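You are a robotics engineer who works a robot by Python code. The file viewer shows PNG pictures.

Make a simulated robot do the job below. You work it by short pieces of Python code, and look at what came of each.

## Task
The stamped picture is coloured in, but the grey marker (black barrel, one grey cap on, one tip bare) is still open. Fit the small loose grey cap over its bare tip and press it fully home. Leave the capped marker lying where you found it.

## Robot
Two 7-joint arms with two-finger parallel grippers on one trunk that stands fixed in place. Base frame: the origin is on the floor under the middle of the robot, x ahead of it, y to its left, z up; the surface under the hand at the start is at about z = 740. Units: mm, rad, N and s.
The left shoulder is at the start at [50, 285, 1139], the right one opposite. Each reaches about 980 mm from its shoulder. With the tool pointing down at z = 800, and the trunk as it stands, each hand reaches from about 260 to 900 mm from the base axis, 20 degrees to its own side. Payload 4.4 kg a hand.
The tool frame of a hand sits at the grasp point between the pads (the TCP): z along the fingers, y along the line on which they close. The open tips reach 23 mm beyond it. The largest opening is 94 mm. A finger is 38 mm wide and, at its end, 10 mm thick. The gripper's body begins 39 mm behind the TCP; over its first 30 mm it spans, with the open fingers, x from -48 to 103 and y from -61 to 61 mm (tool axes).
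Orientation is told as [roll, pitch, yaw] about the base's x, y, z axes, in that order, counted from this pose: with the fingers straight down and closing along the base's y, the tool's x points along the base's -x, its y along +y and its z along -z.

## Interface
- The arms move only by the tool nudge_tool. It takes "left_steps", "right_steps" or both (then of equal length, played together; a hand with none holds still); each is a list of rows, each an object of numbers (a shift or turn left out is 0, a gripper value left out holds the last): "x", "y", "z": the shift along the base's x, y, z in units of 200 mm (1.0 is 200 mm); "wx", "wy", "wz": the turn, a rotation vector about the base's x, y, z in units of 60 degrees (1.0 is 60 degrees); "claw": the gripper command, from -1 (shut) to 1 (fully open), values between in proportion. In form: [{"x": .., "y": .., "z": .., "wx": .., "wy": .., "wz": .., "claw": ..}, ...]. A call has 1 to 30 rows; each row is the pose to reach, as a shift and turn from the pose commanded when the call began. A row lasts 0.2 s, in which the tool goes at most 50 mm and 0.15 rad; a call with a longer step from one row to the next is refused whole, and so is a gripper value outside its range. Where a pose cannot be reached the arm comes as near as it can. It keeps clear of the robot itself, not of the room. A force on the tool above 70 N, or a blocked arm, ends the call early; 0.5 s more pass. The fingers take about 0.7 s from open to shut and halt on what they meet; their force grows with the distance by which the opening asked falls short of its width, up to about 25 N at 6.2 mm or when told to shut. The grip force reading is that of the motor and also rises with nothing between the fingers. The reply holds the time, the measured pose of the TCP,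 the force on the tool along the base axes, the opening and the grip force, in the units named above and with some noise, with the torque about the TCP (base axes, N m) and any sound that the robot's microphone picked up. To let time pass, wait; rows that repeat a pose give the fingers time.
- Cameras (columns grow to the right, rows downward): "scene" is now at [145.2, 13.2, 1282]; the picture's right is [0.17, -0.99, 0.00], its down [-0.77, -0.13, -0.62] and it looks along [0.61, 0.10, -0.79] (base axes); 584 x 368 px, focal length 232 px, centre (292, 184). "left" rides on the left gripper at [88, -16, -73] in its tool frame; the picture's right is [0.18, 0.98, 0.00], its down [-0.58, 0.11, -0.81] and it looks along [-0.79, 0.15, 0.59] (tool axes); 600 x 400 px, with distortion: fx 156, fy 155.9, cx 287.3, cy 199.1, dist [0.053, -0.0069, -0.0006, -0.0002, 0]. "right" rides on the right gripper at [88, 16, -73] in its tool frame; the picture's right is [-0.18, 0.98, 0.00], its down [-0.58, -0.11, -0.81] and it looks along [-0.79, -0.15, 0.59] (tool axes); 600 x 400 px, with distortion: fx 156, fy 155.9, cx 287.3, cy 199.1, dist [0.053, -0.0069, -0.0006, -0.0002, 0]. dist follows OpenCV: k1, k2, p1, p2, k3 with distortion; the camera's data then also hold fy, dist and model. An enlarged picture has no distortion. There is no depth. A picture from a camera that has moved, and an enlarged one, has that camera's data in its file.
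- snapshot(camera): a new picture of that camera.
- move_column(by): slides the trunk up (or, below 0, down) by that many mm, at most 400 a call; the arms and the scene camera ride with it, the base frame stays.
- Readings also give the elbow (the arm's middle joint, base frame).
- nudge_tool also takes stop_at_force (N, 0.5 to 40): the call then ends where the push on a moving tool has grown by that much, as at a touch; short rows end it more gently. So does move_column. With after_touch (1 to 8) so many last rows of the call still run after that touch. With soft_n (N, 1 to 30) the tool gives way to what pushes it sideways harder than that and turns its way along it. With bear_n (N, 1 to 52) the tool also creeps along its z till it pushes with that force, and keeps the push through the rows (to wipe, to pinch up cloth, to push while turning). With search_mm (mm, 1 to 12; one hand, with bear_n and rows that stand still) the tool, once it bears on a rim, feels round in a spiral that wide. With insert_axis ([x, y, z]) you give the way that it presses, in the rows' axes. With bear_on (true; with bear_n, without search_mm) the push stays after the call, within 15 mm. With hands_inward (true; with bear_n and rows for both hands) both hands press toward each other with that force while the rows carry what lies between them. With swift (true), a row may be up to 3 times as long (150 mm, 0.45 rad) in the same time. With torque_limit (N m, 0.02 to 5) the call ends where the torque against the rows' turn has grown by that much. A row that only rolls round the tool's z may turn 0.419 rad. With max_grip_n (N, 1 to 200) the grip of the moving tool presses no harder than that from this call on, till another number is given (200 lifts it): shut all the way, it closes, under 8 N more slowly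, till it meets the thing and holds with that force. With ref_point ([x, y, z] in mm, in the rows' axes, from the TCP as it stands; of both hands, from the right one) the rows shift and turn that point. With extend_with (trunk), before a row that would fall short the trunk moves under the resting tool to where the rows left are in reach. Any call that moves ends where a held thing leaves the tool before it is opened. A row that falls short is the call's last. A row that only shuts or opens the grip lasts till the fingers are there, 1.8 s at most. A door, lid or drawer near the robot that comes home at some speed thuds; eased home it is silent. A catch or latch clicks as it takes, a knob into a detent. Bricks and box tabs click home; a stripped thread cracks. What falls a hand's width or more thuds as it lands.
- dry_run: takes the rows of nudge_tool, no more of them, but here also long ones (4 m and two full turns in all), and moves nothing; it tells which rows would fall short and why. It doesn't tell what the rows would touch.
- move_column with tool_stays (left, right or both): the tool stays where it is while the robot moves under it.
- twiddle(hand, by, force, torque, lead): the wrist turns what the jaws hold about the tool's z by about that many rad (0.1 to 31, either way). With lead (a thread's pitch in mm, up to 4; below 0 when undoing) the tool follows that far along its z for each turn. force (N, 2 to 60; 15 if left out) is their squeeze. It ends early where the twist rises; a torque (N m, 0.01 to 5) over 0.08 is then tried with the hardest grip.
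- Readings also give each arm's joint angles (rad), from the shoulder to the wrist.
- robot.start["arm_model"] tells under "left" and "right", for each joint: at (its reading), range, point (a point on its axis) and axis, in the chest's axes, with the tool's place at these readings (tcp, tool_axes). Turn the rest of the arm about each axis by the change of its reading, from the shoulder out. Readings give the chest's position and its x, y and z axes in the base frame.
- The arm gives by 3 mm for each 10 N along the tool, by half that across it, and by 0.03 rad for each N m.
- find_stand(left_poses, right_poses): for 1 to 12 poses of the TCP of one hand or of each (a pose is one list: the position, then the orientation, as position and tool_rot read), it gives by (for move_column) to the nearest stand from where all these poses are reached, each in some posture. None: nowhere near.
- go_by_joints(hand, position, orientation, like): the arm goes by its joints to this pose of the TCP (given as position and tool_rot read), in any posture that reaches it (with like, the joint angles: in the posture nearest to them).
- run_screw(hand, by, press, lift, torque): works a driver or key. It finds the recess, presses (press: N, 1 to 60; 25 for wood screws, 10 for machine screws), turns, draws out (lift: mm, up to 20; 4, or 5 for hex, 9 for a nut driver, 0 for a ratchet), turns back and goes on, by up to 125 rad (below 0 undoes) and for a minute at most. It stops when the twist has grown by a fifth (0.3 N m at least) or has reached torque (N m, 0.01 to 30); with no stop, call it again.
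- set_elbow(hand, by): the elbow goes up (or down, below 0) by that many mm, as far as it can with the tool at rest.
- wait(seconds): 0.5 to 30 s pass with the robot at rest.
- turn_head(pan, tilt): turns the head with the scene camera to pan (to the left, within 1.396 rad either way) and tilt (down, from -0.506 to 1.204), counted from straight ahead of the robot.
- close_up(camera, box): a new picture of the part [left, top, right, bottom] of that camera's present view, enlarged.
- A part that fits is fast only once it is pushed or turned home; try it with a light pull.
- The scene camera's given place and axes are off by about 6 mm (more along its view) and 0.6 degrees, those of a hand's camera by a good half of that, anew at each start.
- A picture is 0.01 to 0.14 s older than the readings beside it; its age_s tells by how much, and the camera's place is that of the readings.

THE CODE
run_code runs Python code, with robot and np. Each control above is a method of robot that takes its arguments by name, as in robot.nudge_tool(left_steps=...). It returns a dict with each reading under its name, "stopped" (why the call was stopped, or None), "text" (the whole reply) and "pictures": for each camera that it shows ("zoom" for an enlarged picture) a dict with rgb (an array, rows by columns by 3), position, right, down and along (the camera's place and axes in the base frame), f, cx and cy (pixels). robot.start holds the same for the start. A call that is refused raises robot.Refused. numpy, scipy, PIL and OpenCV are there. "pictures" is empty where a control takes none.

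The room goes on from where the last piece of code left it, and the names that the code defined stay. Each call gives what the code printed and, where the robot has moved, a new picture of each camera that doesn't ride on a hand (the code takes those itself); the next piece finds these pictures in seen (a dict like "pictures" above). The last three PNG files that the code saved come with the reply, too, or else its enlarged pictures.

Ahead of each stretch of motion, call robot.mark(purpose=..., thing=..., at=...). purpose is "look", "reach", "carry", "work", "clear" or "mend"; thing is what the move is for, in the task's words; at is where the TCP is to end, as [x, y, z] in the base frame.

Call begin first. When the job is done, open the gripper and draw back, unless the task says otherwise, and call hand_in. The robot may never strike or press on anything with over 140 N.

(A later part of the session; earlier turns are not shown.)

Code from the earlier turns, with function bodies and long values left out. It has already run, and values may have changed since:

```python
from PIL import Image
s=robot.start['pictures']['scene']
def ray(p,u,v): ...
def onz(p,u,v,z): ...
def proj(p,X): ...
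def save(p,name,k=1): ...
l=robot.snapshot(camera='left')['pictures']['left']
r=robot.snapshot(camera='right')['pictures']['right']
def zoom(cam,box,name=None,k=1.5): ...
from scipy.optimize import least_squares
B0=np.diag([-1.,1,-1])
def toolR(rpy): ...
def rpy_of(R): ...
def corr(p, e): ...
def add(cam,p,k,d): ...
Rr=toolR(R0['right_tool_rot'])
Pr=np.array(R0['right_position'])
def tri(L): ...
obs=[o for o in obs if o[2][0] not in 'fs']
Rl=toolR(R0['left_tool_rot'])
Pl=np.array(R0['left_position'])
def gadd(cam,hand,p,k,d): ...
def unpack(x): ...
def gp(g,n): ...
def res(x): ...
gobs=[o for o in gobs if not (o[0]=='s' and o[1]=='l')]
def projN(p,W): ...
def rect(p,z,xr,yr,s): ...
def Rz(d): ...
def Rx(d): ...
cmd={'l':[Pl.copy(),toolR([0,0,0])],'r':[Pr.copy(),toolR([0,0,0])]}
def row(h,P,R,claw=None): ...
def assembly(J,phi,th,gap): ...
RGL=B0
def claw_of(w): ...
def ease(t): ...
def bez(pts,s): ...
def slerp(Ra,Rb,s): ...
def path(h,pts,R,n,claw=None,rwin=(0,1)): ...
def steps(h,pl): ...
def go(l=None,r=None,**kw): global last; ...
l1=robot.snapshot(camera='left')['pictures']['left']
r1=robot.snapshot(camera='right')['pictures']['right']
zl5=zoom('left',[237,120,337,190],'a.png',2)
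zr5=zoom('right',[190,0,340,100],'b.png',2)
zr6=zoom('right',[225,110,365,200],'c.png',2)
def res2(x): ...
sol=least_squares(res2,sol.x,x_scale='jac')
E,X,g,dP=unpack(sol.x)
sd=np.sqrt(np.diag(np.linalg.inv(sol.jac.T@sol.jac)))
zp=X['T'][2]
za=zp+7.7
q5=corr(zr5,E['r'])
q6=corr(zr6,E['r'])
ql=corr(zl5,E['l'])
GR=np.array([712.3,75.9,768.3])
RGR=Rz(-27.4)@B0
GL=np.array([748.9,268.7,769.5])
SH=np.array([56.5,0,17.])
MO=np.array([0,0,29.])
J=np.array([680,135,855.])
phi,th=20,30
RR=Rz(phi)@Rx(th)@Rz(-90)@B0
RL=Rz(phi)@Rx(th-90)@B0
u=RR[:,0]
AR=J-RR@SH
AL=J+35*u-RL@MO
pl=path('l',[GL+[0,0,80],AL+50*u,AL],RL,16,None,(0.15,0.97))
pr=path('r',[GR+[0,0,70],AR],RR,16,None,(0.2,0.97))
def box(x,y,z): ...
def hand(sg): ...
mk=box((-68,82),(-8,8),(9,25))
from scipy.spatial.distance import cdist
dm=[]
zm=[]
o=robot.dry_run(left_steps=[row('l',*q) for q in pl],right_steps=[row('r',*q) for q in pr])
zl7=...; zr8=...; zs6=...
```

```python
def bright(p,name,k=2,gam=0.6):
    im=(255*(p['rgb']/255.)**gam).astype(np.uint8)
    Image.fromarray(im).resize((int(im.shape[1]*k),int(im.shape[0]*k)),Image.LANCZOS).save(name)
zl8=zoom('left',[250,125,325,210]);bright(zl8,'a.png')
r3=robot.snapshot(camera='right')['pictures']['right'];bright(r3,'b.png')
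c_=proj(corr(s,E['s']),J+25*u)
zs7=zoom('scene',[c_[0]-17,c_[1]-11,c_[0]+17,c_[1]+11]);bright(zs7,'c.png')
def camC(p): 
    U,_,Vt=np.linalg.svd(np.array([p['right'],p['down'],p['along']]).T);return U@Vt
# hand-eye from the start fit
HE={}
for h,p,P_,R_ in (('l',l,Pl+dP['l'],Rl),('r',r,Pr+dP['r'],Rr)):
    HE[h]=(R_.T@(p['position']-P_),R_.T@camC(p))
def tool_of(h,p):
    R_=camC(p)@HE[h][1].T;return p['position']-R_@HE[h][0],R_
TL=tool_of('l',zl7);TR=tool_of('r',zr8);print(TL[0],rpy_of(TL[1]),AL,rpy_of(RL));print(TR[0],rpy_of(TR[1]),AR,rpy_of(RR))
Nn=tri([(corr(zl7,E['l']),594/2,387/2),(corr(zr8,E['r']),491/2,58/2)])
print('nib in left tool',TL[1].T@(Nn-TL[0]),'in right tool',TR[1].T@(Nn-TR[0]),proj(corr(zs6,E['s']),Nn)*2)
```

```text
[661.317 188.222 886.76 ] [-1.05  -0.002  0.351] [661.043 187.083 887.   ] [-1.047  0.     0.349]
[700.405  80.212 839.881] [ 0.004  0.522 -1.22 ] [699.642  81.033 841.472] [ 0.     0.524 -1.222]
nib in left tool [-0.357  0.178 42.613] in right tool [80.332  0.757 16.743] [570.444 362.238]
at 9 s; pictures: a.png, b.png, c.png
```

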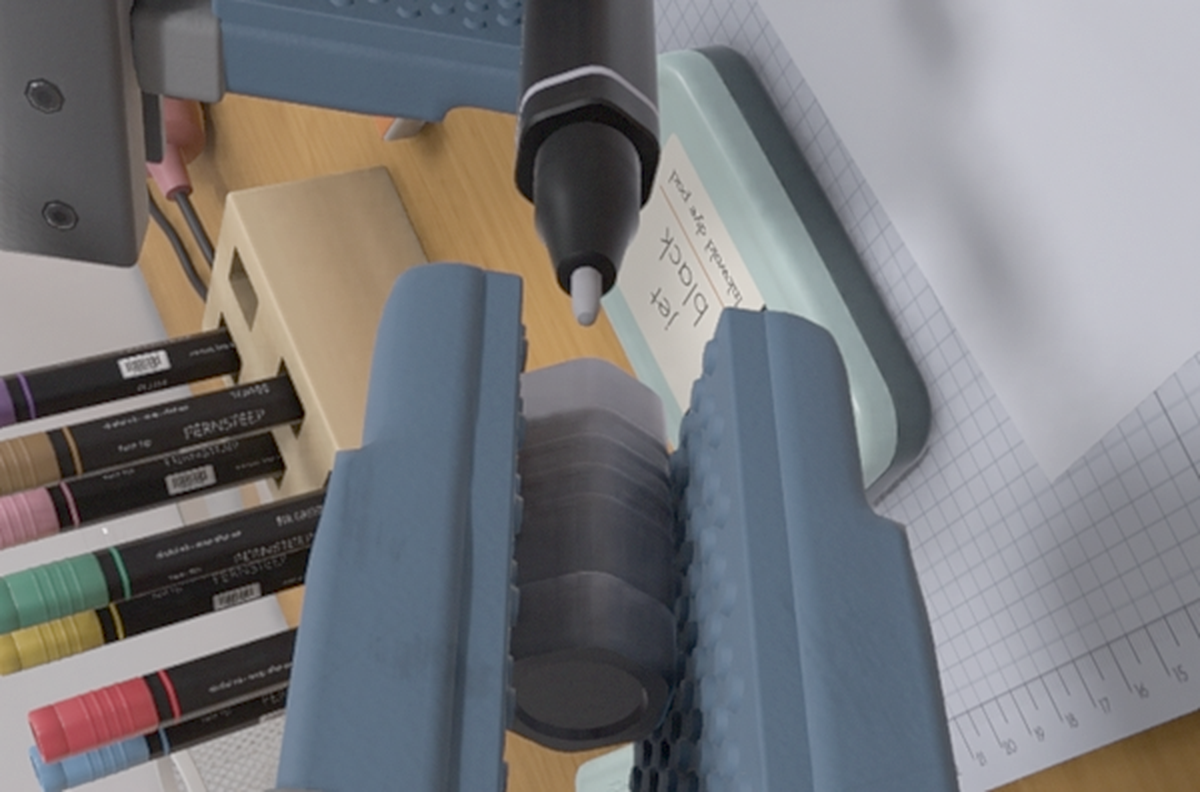

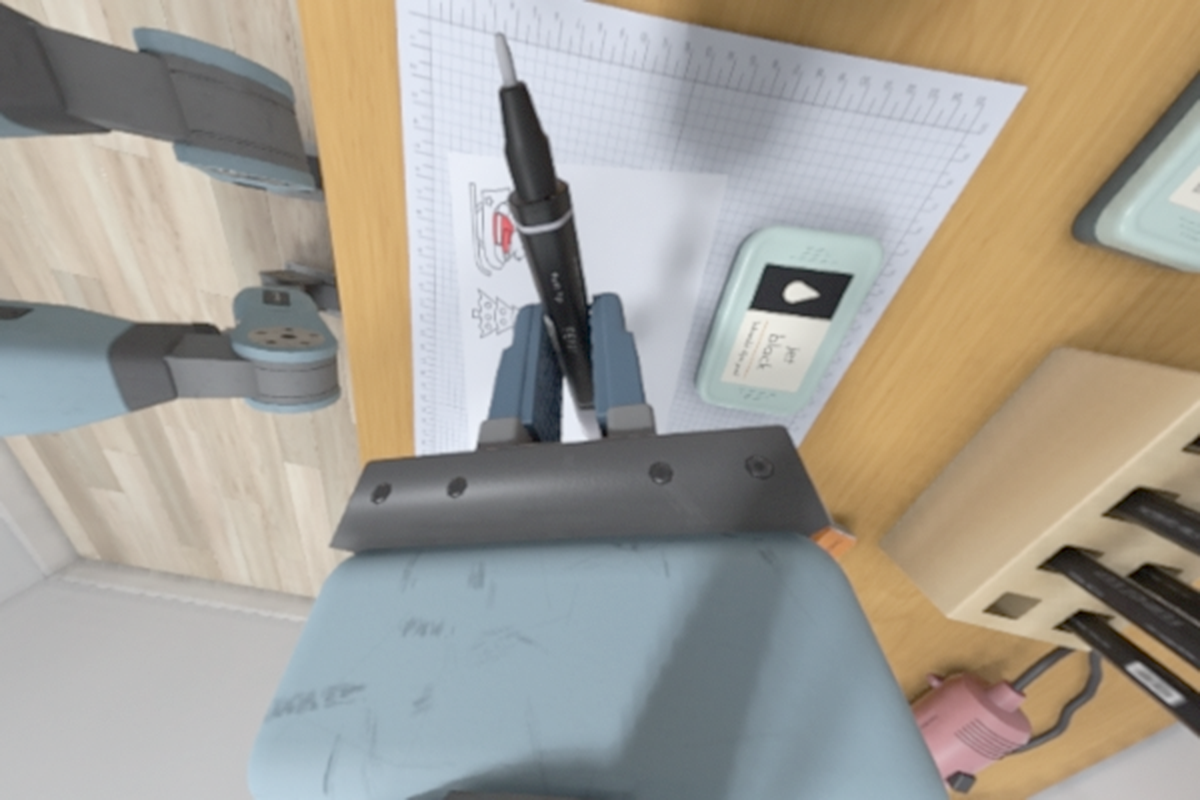

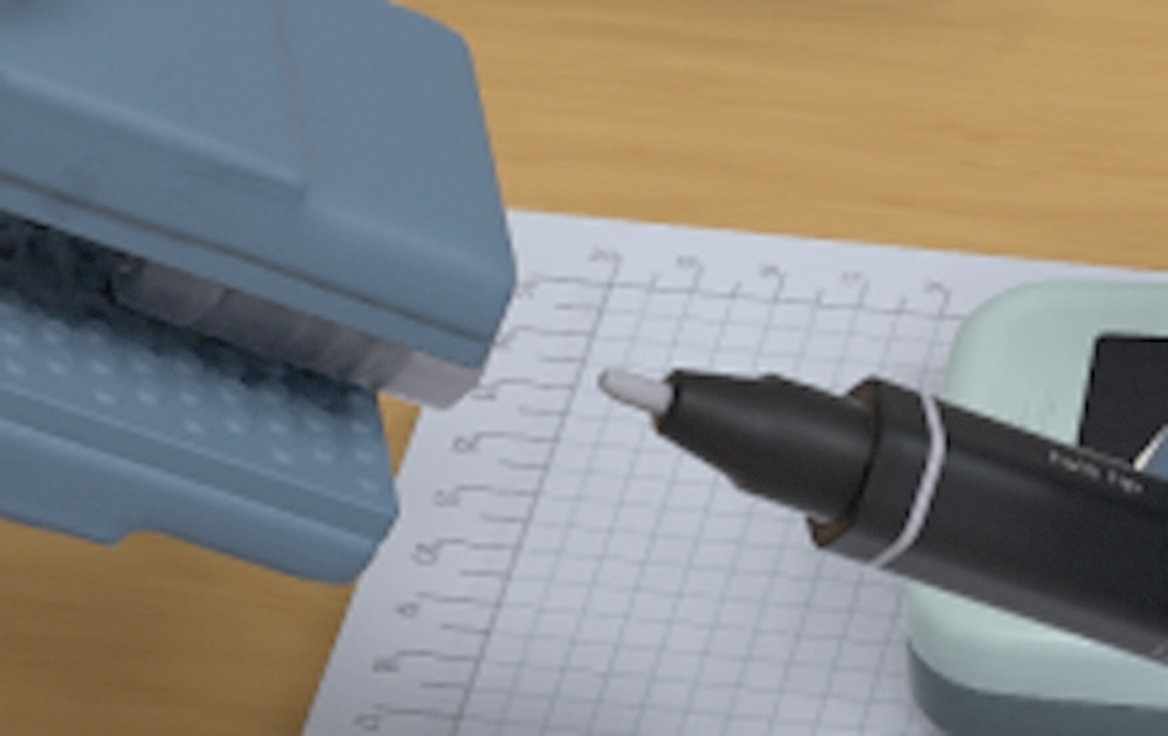

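```python
def onplane(p,uu,vv,T,ax,val):
    o=T[1].T@(p['position']-T[0]);d=T[1].T@ray(p,uu,vv);return o+d*(val-o[ax])/d[ax]
q=corr(zl8,E['l']);qs=corr(zs7,E['s'])
print('cap top centre',onplane(q,583/2,697/2,TL,0,0))
print('cap mouth near corner',onplane(q,597/2,358/2,TL,0,8.1),'side corner',onplane(q,663/2,400/2,TL,0,4))
print('nib',onplane(q,586/2,318/2,TL,0,0),'neck',onplane(q,534/2,200/2,TL,0,0),onplane(q,641/2,205/2,TL,0,0))
print('barrel',onplane(q,523/2,5/2,TL,0,0),onplane(q,655/2,5/2,TL,0,0),onplane(q,516/2,160/2,TL,0,0),onplane(q,660/2,160/2,TL,0,0))
# the lower silhouette edges in the scene camera: the edge at y=+7.2
for nm,(uu,vv) in dict(cap1=(446,408),cap2=(385,393),cap3=(215,335),bar1=(821,547),bar2=(874,565),bar3=(1160,668)).items():
    print(nm,onplane(qs,uu/2,vv/2,TL,1,7.2))
```

```text
cap top centre [ 0.     0.037 -3.964]
cap mouth near corner [ 8.1   -0.295 26.551] side corner [ 4.     6.501 26.987]
nib [ 0.     0.144 41.558] neck [ 0.    -5.386 58.961] [ 0.     5.993 61.01 ]
barrel [ 0.    -7.603 96.29 ] [  0.      8.543 101.641] [ 0.    -7.47  65.385] [ 0.     8.287 69.64 ]
cap1 [ 2.028  7.2   29.209]
cap2 [ 2.875  7.2   23.049]
cap3 [2.681 7.2   6.509]
bar1 [ 4.243  7.2   67.198]
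bar2 [ 4.298  7.2   72.774]
bar3 [  5.576   7.2   103.42 ]
at 9 s; pictures: none, as the robot has not moved
```

```python
P1_=AL+RL@np.array([1.0,0.3,25])
robot.mark(purpose='carry',thing="grey cap over the marker's bare tip",at=[float(v) for v in P1_])
o4=go(path('l',[P1_],RL,5),None,stop_at_force=5)
zl9=zoom('left',[250,125,325,210]);bright(zl9,'a.png')
zr9=zoom('right',[195,10,335,130]);bright(zr9,'b.png')
c_=proj(corr(s,E['s']),J+8*u)
zs8=zoom('scene',[c_[0]-17,c_[1]-11,c_[0]+17,c_[1]+11]);bright(zs8,'c.png')
```

```text
clock: 10.7
left_position: [667.6, 166.1, 873.9]
left_tool_rot: [-1.047, -0.004, 0.348]
left_force: [0.7, -0.4, 0.2]
left_wrist_torque: [-0.03, -0.02, 0.01]
left_gripper_width: 14.6
left_finger_force: 25.1
left_joint angles: [0.675, 0.576, -0.67, 1.606, 1.497, -0.984, 0.815]
left_elbow: [285.7, 499.8, 869.3]
right_position: [701.0, 81.3, 839.6]
right_tool_rot: [0.004, 0.523, -1.218]
right_force: [0.5, 0.3, -0.9]
right_wrist_torque: [-0.01, 0.02, 0.01]
right_gripper_width: 16.0
right_finger_force: 24.9
right_joint angles: [1.101, -0.017, -1.031, 0.911, 1.347, -1.447, 1.974]
right_elbow: [428.2, -259.2, 954.4]
left joints allow a turn about the tool's z of: [3.665, -2.443]
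trunk travel left (down, up): [-218.0, 345.0]
chest position: [-0.2, 0.9, 1137.9]
chest axes: [[1.0, 0.0, 0.0001], [0.0, 1.0, 0.0], [-0.0001, 0.0, 1.0]]
head pan, tilt: [0.169, 0.904]
at 11 s; pictures: scene, a.png, b.png, c.png
```

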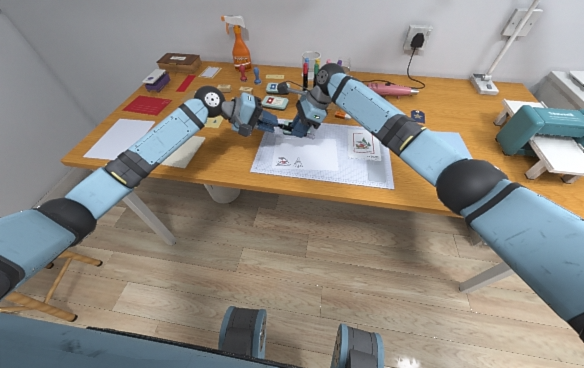

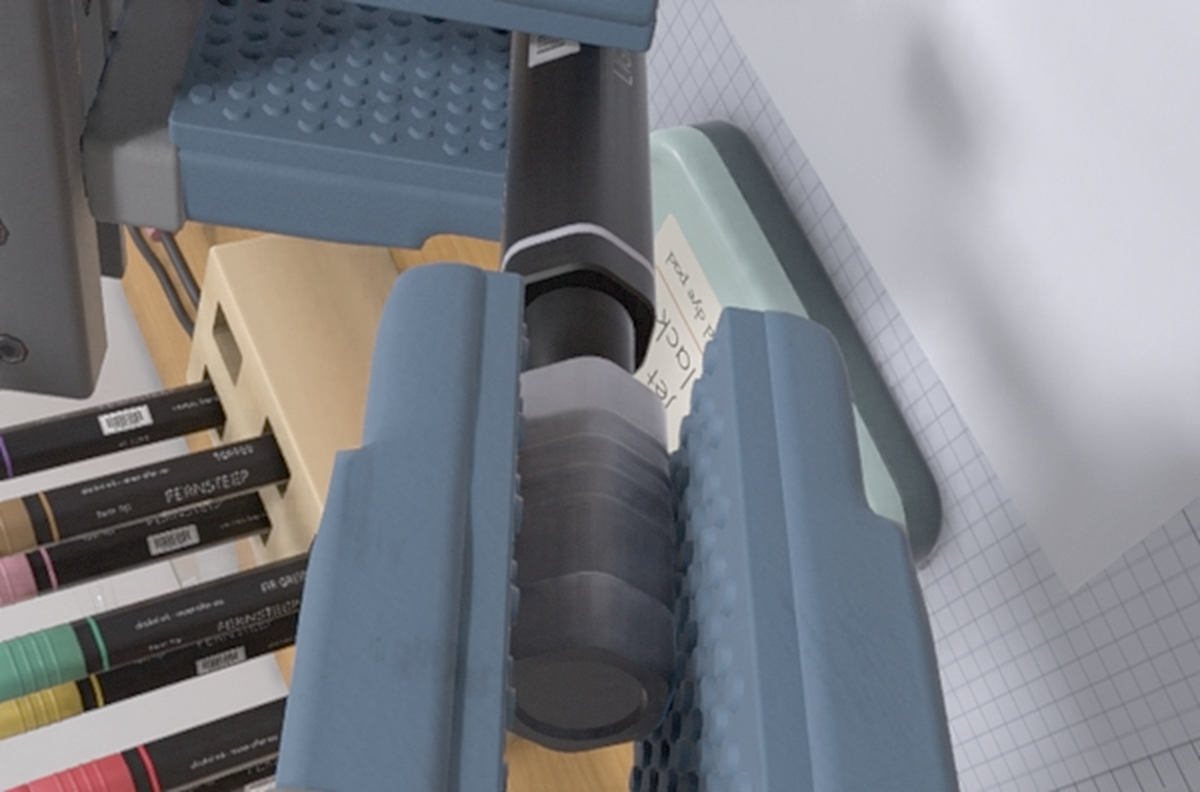

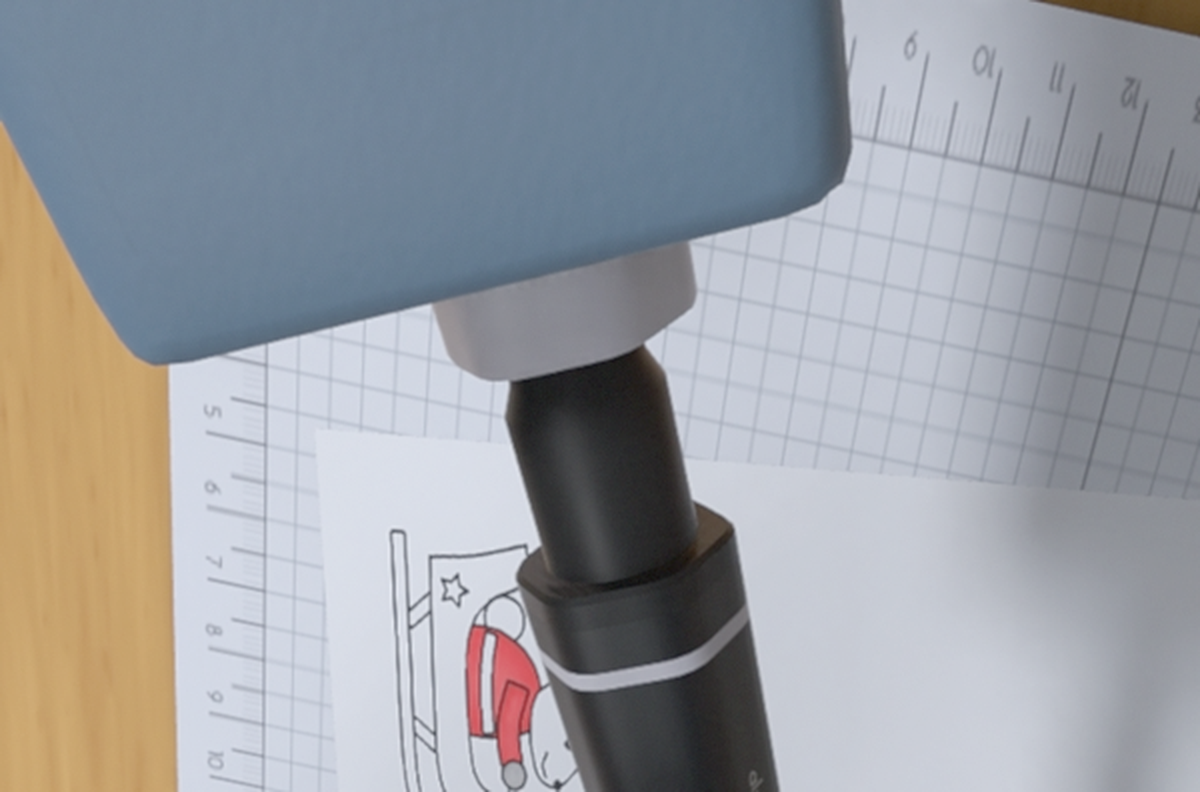

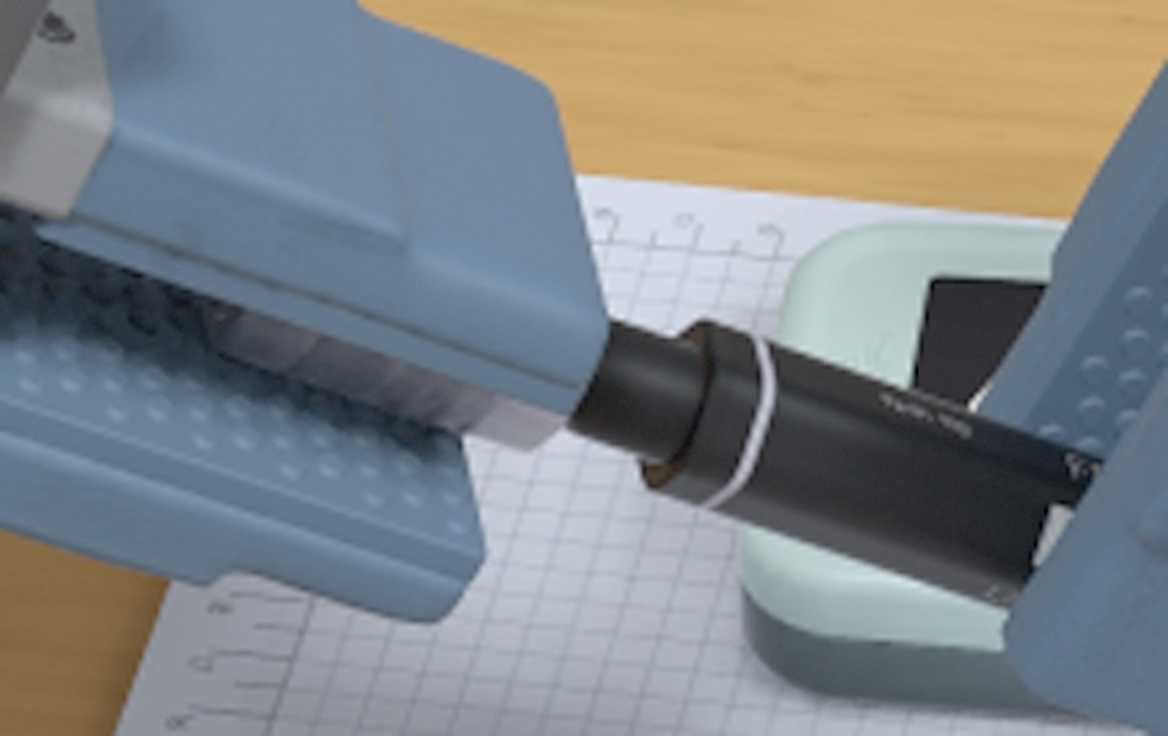

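```python
TL=tool_of('l',zl9);TR=tool_of('r',zr9)
q=corr(zr9,E['r'])
for nm,a_,b_ in [('cap',(448,352),(695,303)),('neck',(506,418),(666,376)),('neck2',(541,548),(695,505)),('shoulder',(517,577),(733,525))]:
    A=onplane(q,a_[0]/2,a_[1]/2,TR,2,16.8);Bq=onplane(q,b_[0]/2,b_[1]/2,TR,2,16.8);print(nm,A,Bq,(A+Bq)/2)
q=corr(zl9,E['l'])
print('cap',onplane(q,597/2,357/2,TL,0,7),onplane(q,664/2,400/2,TL,0,3))
print('barrel',onplane(q,586/2,262/2,TL,0,7),onplane(q,655/2,305/2,TL,0,3),onplane(q,502/2,265/2,TL,0,3))
print(RL.T@RR)
```

```text
cap [68.009 -7.772 16.8  ] [67.498  8.363 16.8  ] [67.753  0.295 16.8  ]
neck [64.    -5.367 16.8  ] [64.255  5.685 16.8  ] [64.128  0.159 16.8  ]
neck2 [56.14  -5.665 16.8  ] [56.762  5.905 16.8  ] [56.451  0.12  16.8  ]
shoulder [54.628 -8.047 16.8  ] [55.055  8.291 16.8  ] [54.841  0.122 16.8  ]
cap [ 7.    -0.098 27.971] [ 3.     6.841 28.128]
barrel [ 7.    -1.121 40.897] [ 3.     6.337 41.26 ] [ 3.    -8.576 43.8  ]
[[ 0. -1. -0.]
 [ 0.  0.  1.]
 [-1. -0.  0.]]
at 11 s; pictures: none, as the robot has not moved
```

```python
P0_=cmd['l'][0].copy()
ds=[2.5,5,7.5,10,12,14,16,17.5,19,20.5,22,23,24]
pl=[(P0_+RL@np.array([0,-0.45,d]),RL,None) for d in ds]
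robot.mark(purpose='work',thing="press the grey cap fully home on the marker",at=[float(v) for v in pl[-1][0]])
o5=go(pl,None,stop_at_force=22)
def look():
    global zl9,zr9,zs8,TL,TR
    zl9=zoom('left',[250,125,325,210]);bright(zl9,'a.png')
    zr9=zoom('right',[195,40,335,160]);bright(zr9,'b.png')
    c_=proj(corr(s,E['s']),J-3*u)
    zs8=zoom('scene',[c_[0]-17,c_[1]-11,c_[0]+17,c_[1]+11]);bright(zs8,'c.png')
    TL=tool_of('l',zl9);TR=tool_of('r',zr9)
    print('left TCP in right tool',TR[1].T@(TL[0]-TR[0]),'F left (tool)',RL.T@last['left_force'],'F right (left tool axes)',RL.T@last['right_force'])
print('before',TR[1].T@(TL[0]-TR[0]));TL4=TL
look();print('left moved',RL.T@(TL[0]-TL4[0]))
```

```text
clock: 13.7
left_position: [673.2, 151.7, 865.0]
left_tool_rot: [-1.047, -0.003, 0.351]
left_force: [-6.3, 11.0, 7.4]
left_wrist_torque: [-0.01, 0.03, -0.11]
left_gripper_width: 14.6
left_finger_force: 25.4
left_joint angles: [0.682, 0.543, -0.684, 1.576, 1.478, -0.972, 0.81]
left_elbow: [292.9, 489.7, 865.2]
right_position: [702.5, 75.5, 838.1]
right_tool_rot: [0.001, 0.515, -1.226]
right_force: [6.6, -11.1, -6.1]
right_wrist_torque: [-0.11, -0.04, -0.07]
right_gripper_width: 16.0
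right_finger_force: 24.8
right_joint angles: [1.101, -0.014, -1.033, 0.908, 1.344, -1.447, 1.974]
right_elbow: [427.1, -262.0, 958.0]
left joints allow a turn about the tool's z of: [3.665, -2.443]
trunk travel left (down, up): [-218.0, 345.0]
chest position: [-0.2, 0.9, 1137.9]
chest axes: [[1.0, 0.0, 0.0], [0.0, 1.0, 0.0], [0.0, 0.0, 1.0]]
head pan, tilt: [0.169, 0.904]
heard: snap
before [96.357  0.12  17.235]
left TCP in right tool [83.965 -1.082 15.468] F left (tool) [  2.158  -0.163 -14.518] F right (left tool axes) [-2.406 -1.061 14.038]
left moved [ 0.208 -0.784 18.156]
at 14 s; pictures: scene, a.png, b.png, c.png
```

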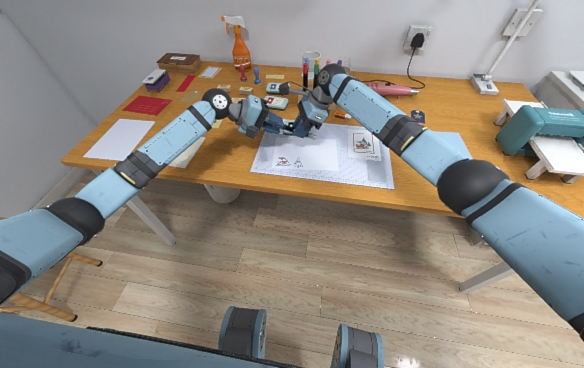

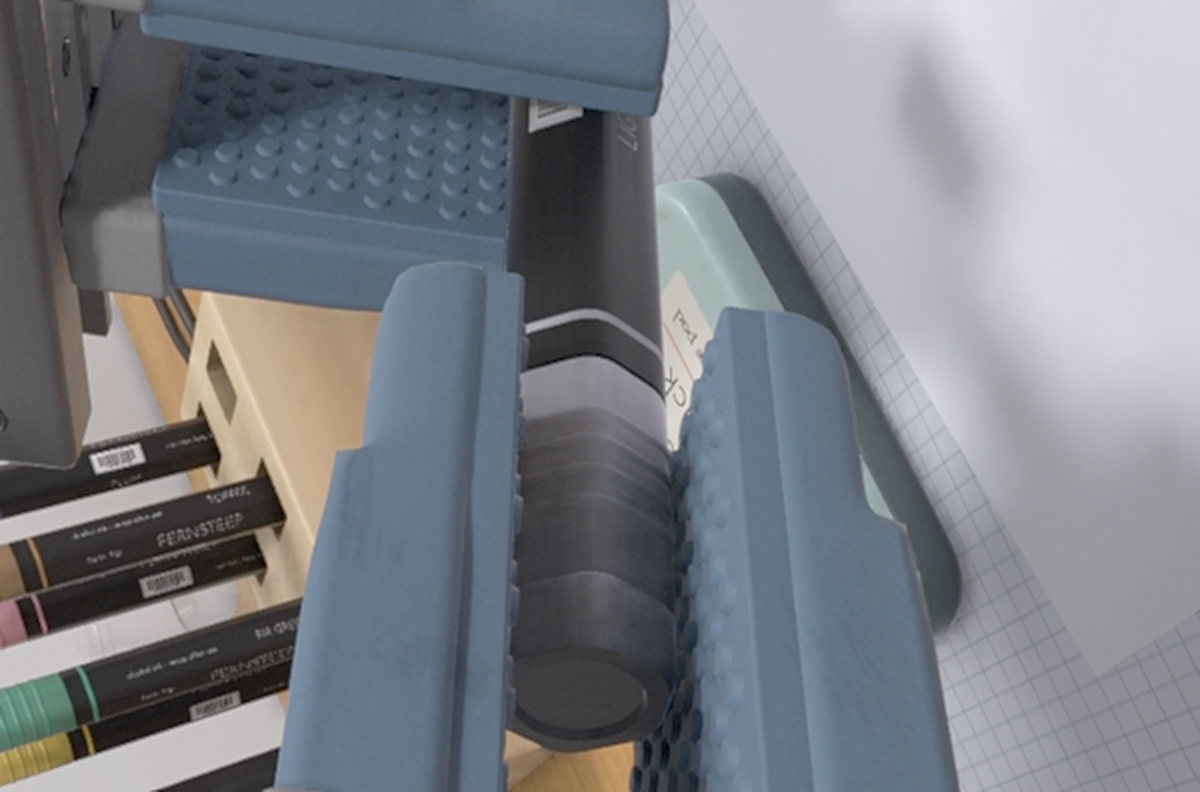

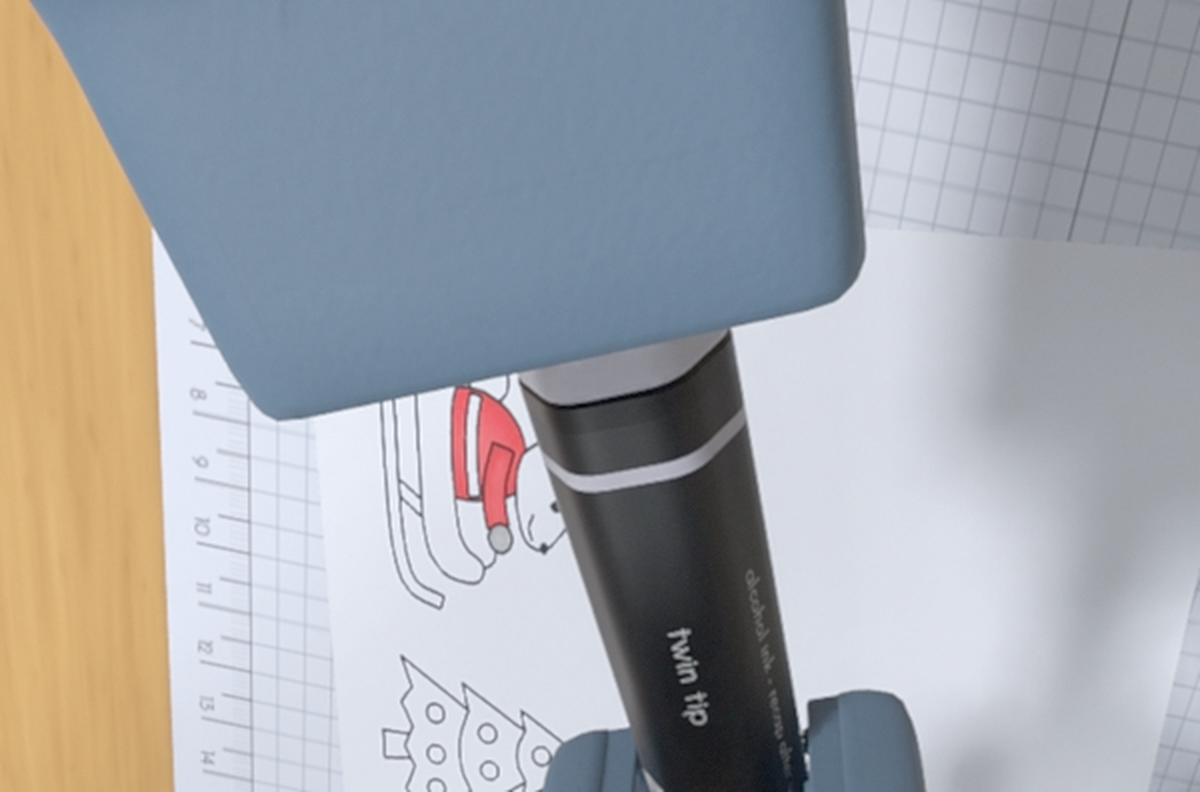

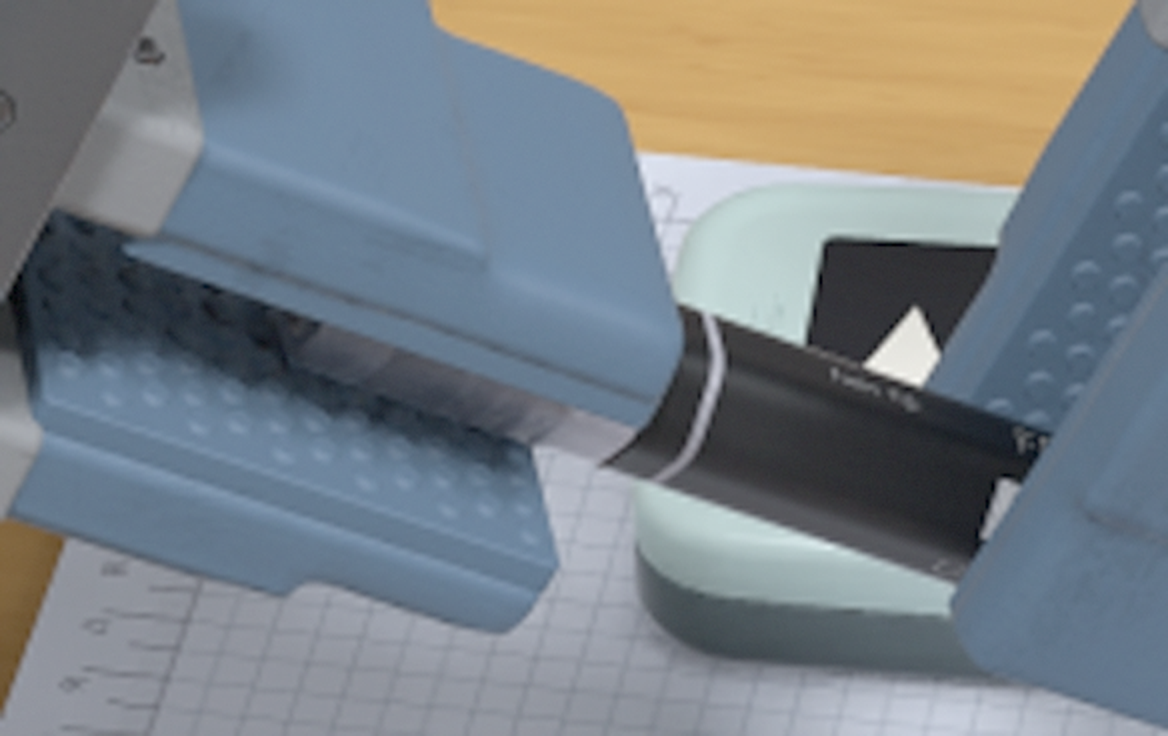

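```python
zA=zoom('right',[250,90,292,122]);bright(zA,'a.png')
zB=zoom('left',[275,152,301,172]);bright(zB,'b.png')
c_=proj(corr(s,E['s']),J-100*u)
zC=zoom('scene',[c_[0]-17,c_[1]-11,c_[0]+17,c_[1]+11]);bright(zC,'c.png')
```

```text
at 14 s; pictures: a.png, b.png, c.png
```

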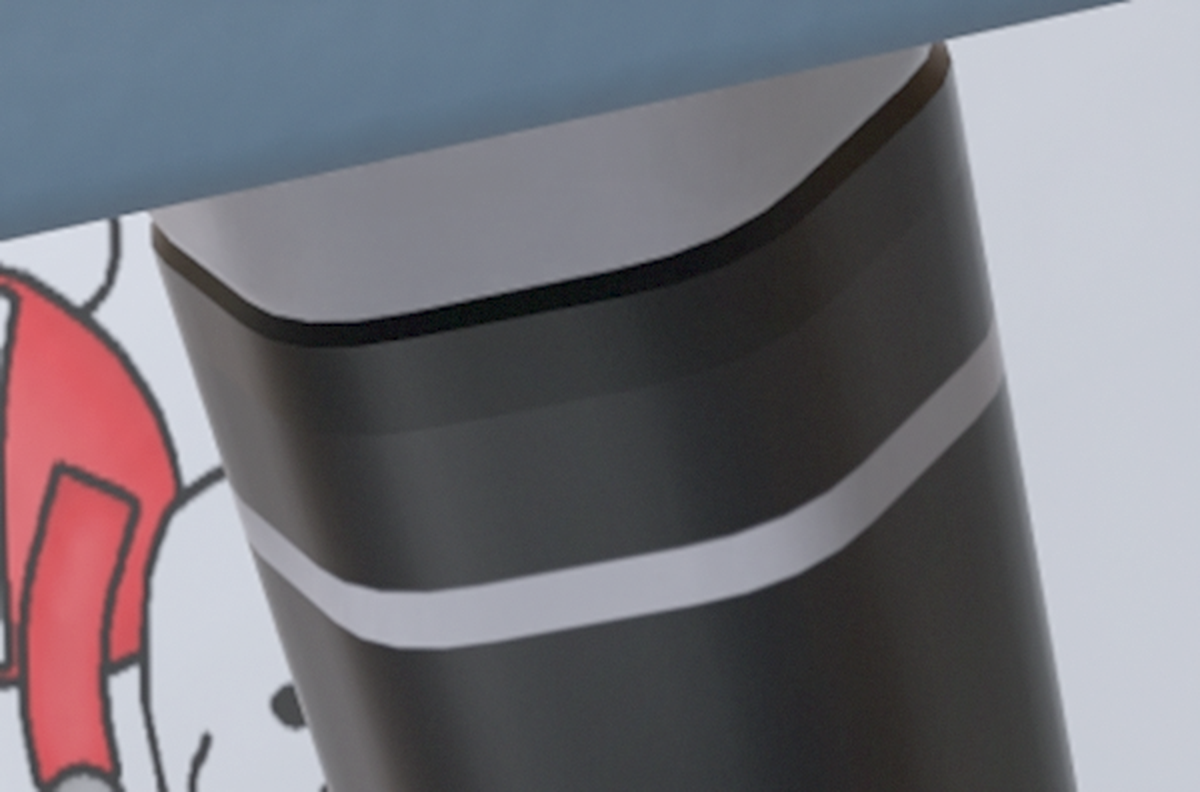

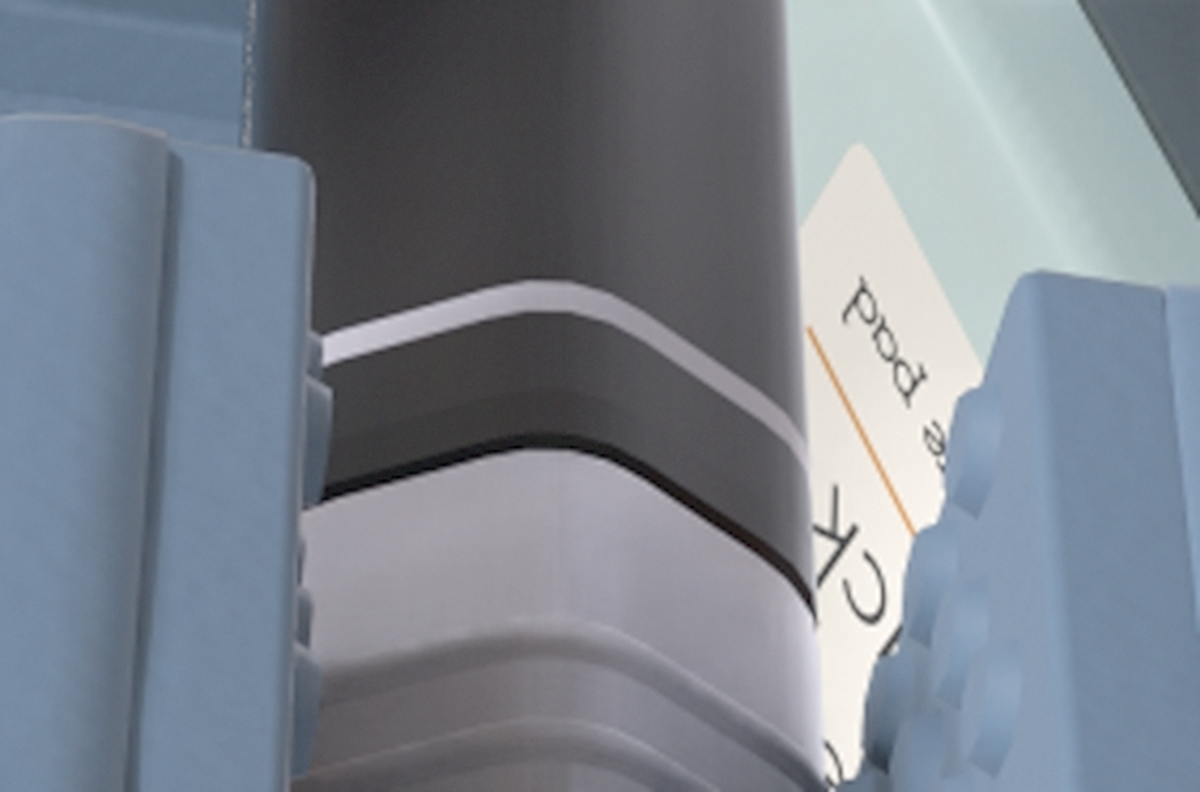

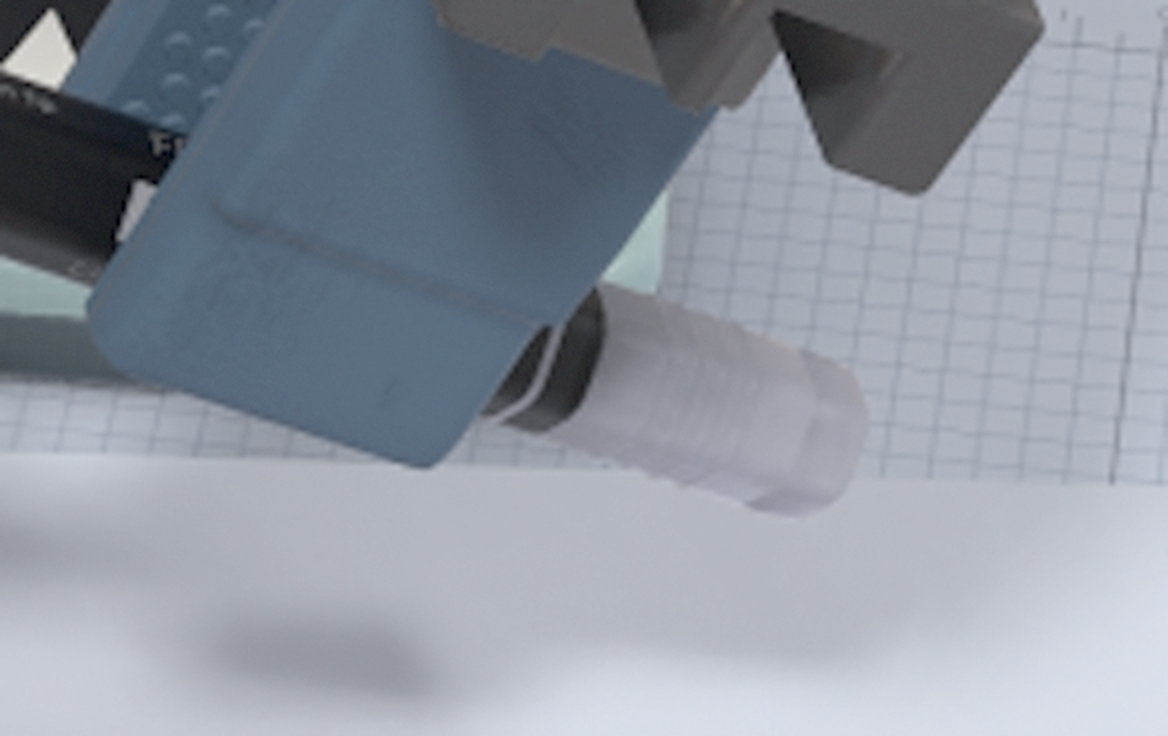

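```python
pl=[(P0_+RL@np.array([0.5,-0.45,d]),RL,None) for d in (26,28,30)]
robot.mark(purpose='work',thing="press the grey cap fully home on the marker",at=[float(v) for v in pl[-1][0]])
o6=go(pl,None)
look()
zA2=zoom('right',[250,90,292,122]);bright(zA2,'b.png')
zB2=zoom('left',[275,152,301,172]);bright(zB2,'c.png')
```

```text
clock: 14.5
left_position: [675.8, 149.3, 863.0]
left_tool_rot: [-1.047, -0.003, 0.351]
left_force: [-7.9, 17.4, 9.1]
left_wrist_torque: [-0.1, 0.02, -0.13]
left_gripper_width: 14.6
left_finger_force: 24.9
left_joint angles: [0.682, 0.538, -0.686, 1.571, 1.475, -0.97, 0.808]
left_elbow: [295.5, 488.6, 862.2]
right_position: [703.3, 72.7, 836.7]
right_tool_rot: [-0.002, 0.512, -1.229]
right_force: [9.3, -15.5, -9.1]
right_wrist_torque: [-0.17, -0.06, -0.06]
right_gripper_width: 16.0
right_finger_force: 25.0
right_joint angles: [1.101, -0.01, -1.033, 0.906, 1.342, -1.449, 1.972]
right_elbow: [431.1, -264.3, 959.7]
left joints allow a turn about the tool's z of: [3.665, -2.269]
trunk travel left (down, up): [-218.0, 345.0]
chest position: [-0.2, 0.9, 1137.9]
chest axes: [[1.0, 0.0, -0.0001], [0.0, 1.0, 0.0], [0.0001, 0.0, 1.0]]
head pan, tilt: [0.169, 0.904]
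left TCP in right tool [84.573 -2.049 17.441] F left (tool) [  1.472   1.645 -21.05 ] F right (left tool axes) [-3.438 -0.992 19.919]
at 15 s; pictures: scene, a.png, b.png, c.png
```

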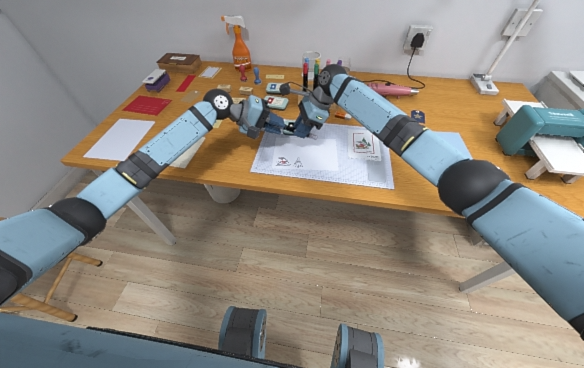

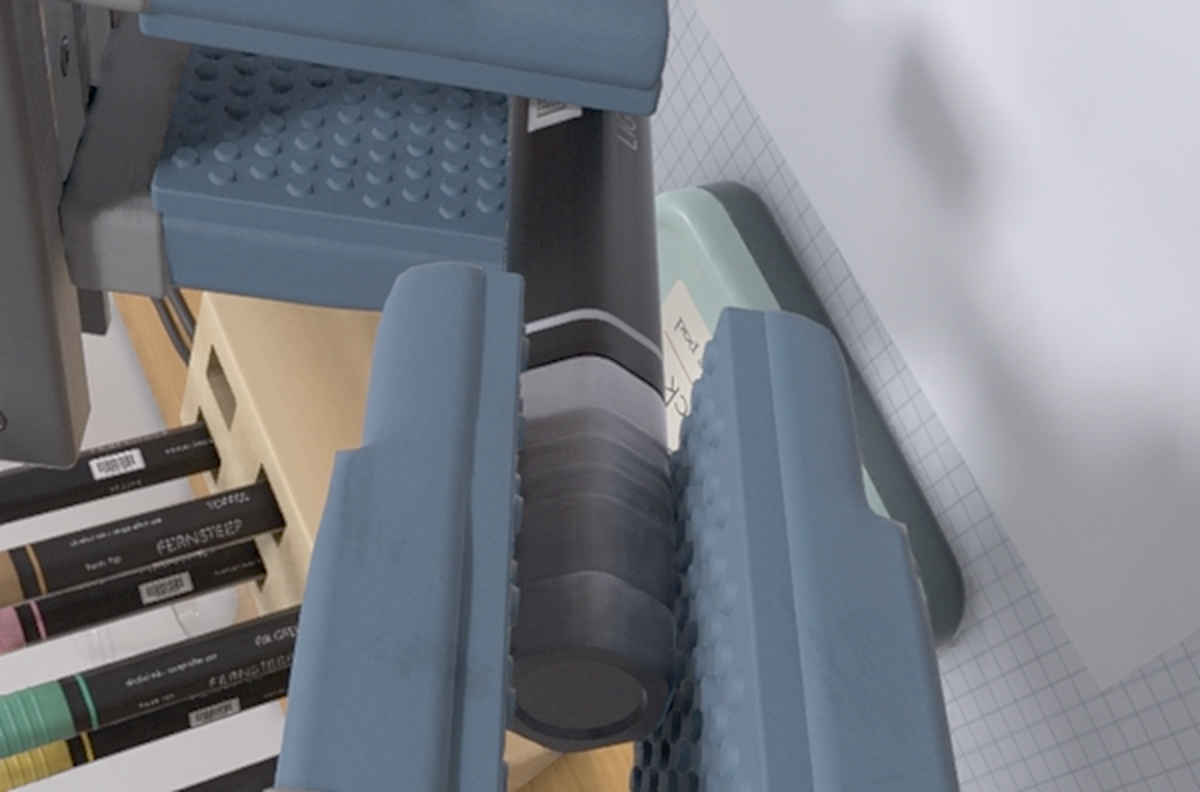

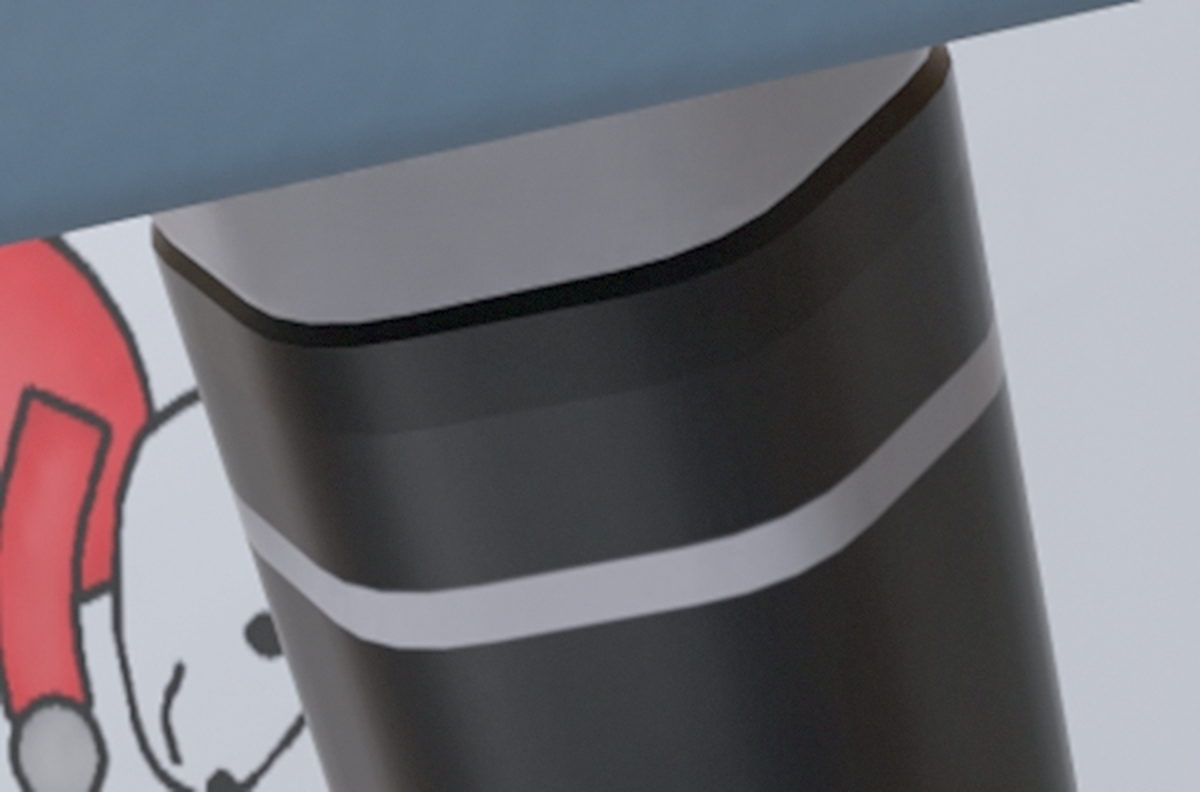

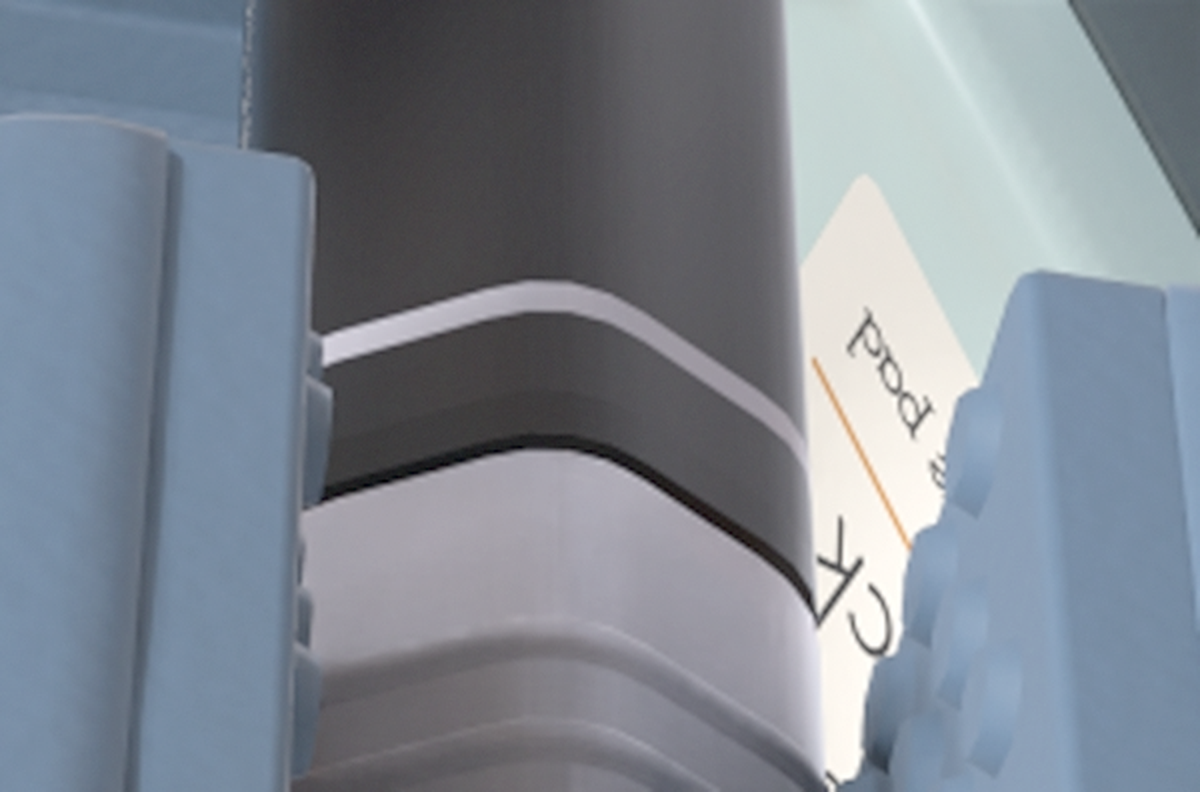

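```python
Pp=P0_+RL@np.array([0,-0.45,9.0])
robot.mark(purpose='work',thing="check the grey cap with a light pull",at=[float(v) for v in Pp])
o7=go(path('l',[Pp],RL,7),None)
look()
zA3=zoom('right',[250,90,292,122]);bright(zA3,'b.png')
```

```text
clock: 16.2
left_position: [670.1, 157.8, 869.6]
left_tool_rot: [-1.046, -0.002, 0.349]
left_force: [1.2, -3.6, -2.6]
left_wrist_torque: [0.01, 0.01, 0.01]
left_gripper_width: 14.6
left_finger_force: 24.7
left_joint angles: [0.679, 0.557, -0.677, 1.592, 1.484, -0.981, 0.815]
left_elbow: [291.9, 495.6, 865.5]
right_position: [699.9, 82.8, 839.9]
right_tool_rot: [0.004, 0.526, -1.216]
right_force: [-1.2, 2.6, 1.5]
right_wrist_torque: [-0.04, 0.0, -0.02]
right_gripper_width: 16.0
right_finger_force: 25.1
right_joint angles: [1.101, -0.019, -1.031, 0.911, 1.349, -1.447, 1.974]
right_elbow: [428.5, -260.0, 958.7]
left joints allow a turn about the tool's z of: [3.665, -2.443]
trunk travel left (down, up): [-218.0, 345.0]
chest position: [-0.1, 0.9, 1137.9]
chest axes: [[1.0, 0.0, -0.0001], [0.0, 1.0, 0.0], [0.0001, 0.0, 1.0]]
head pan, tilt: [0.169, 0.904]
left TCP in right tool [83.976 -1.254 16.691] F left (tool) [0.104 0.355 4.585] F right (left tool axes) [ 0.238  0.128 -3.221]
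at 16 s; pictures: scene, a.png, c.png, b.png
```

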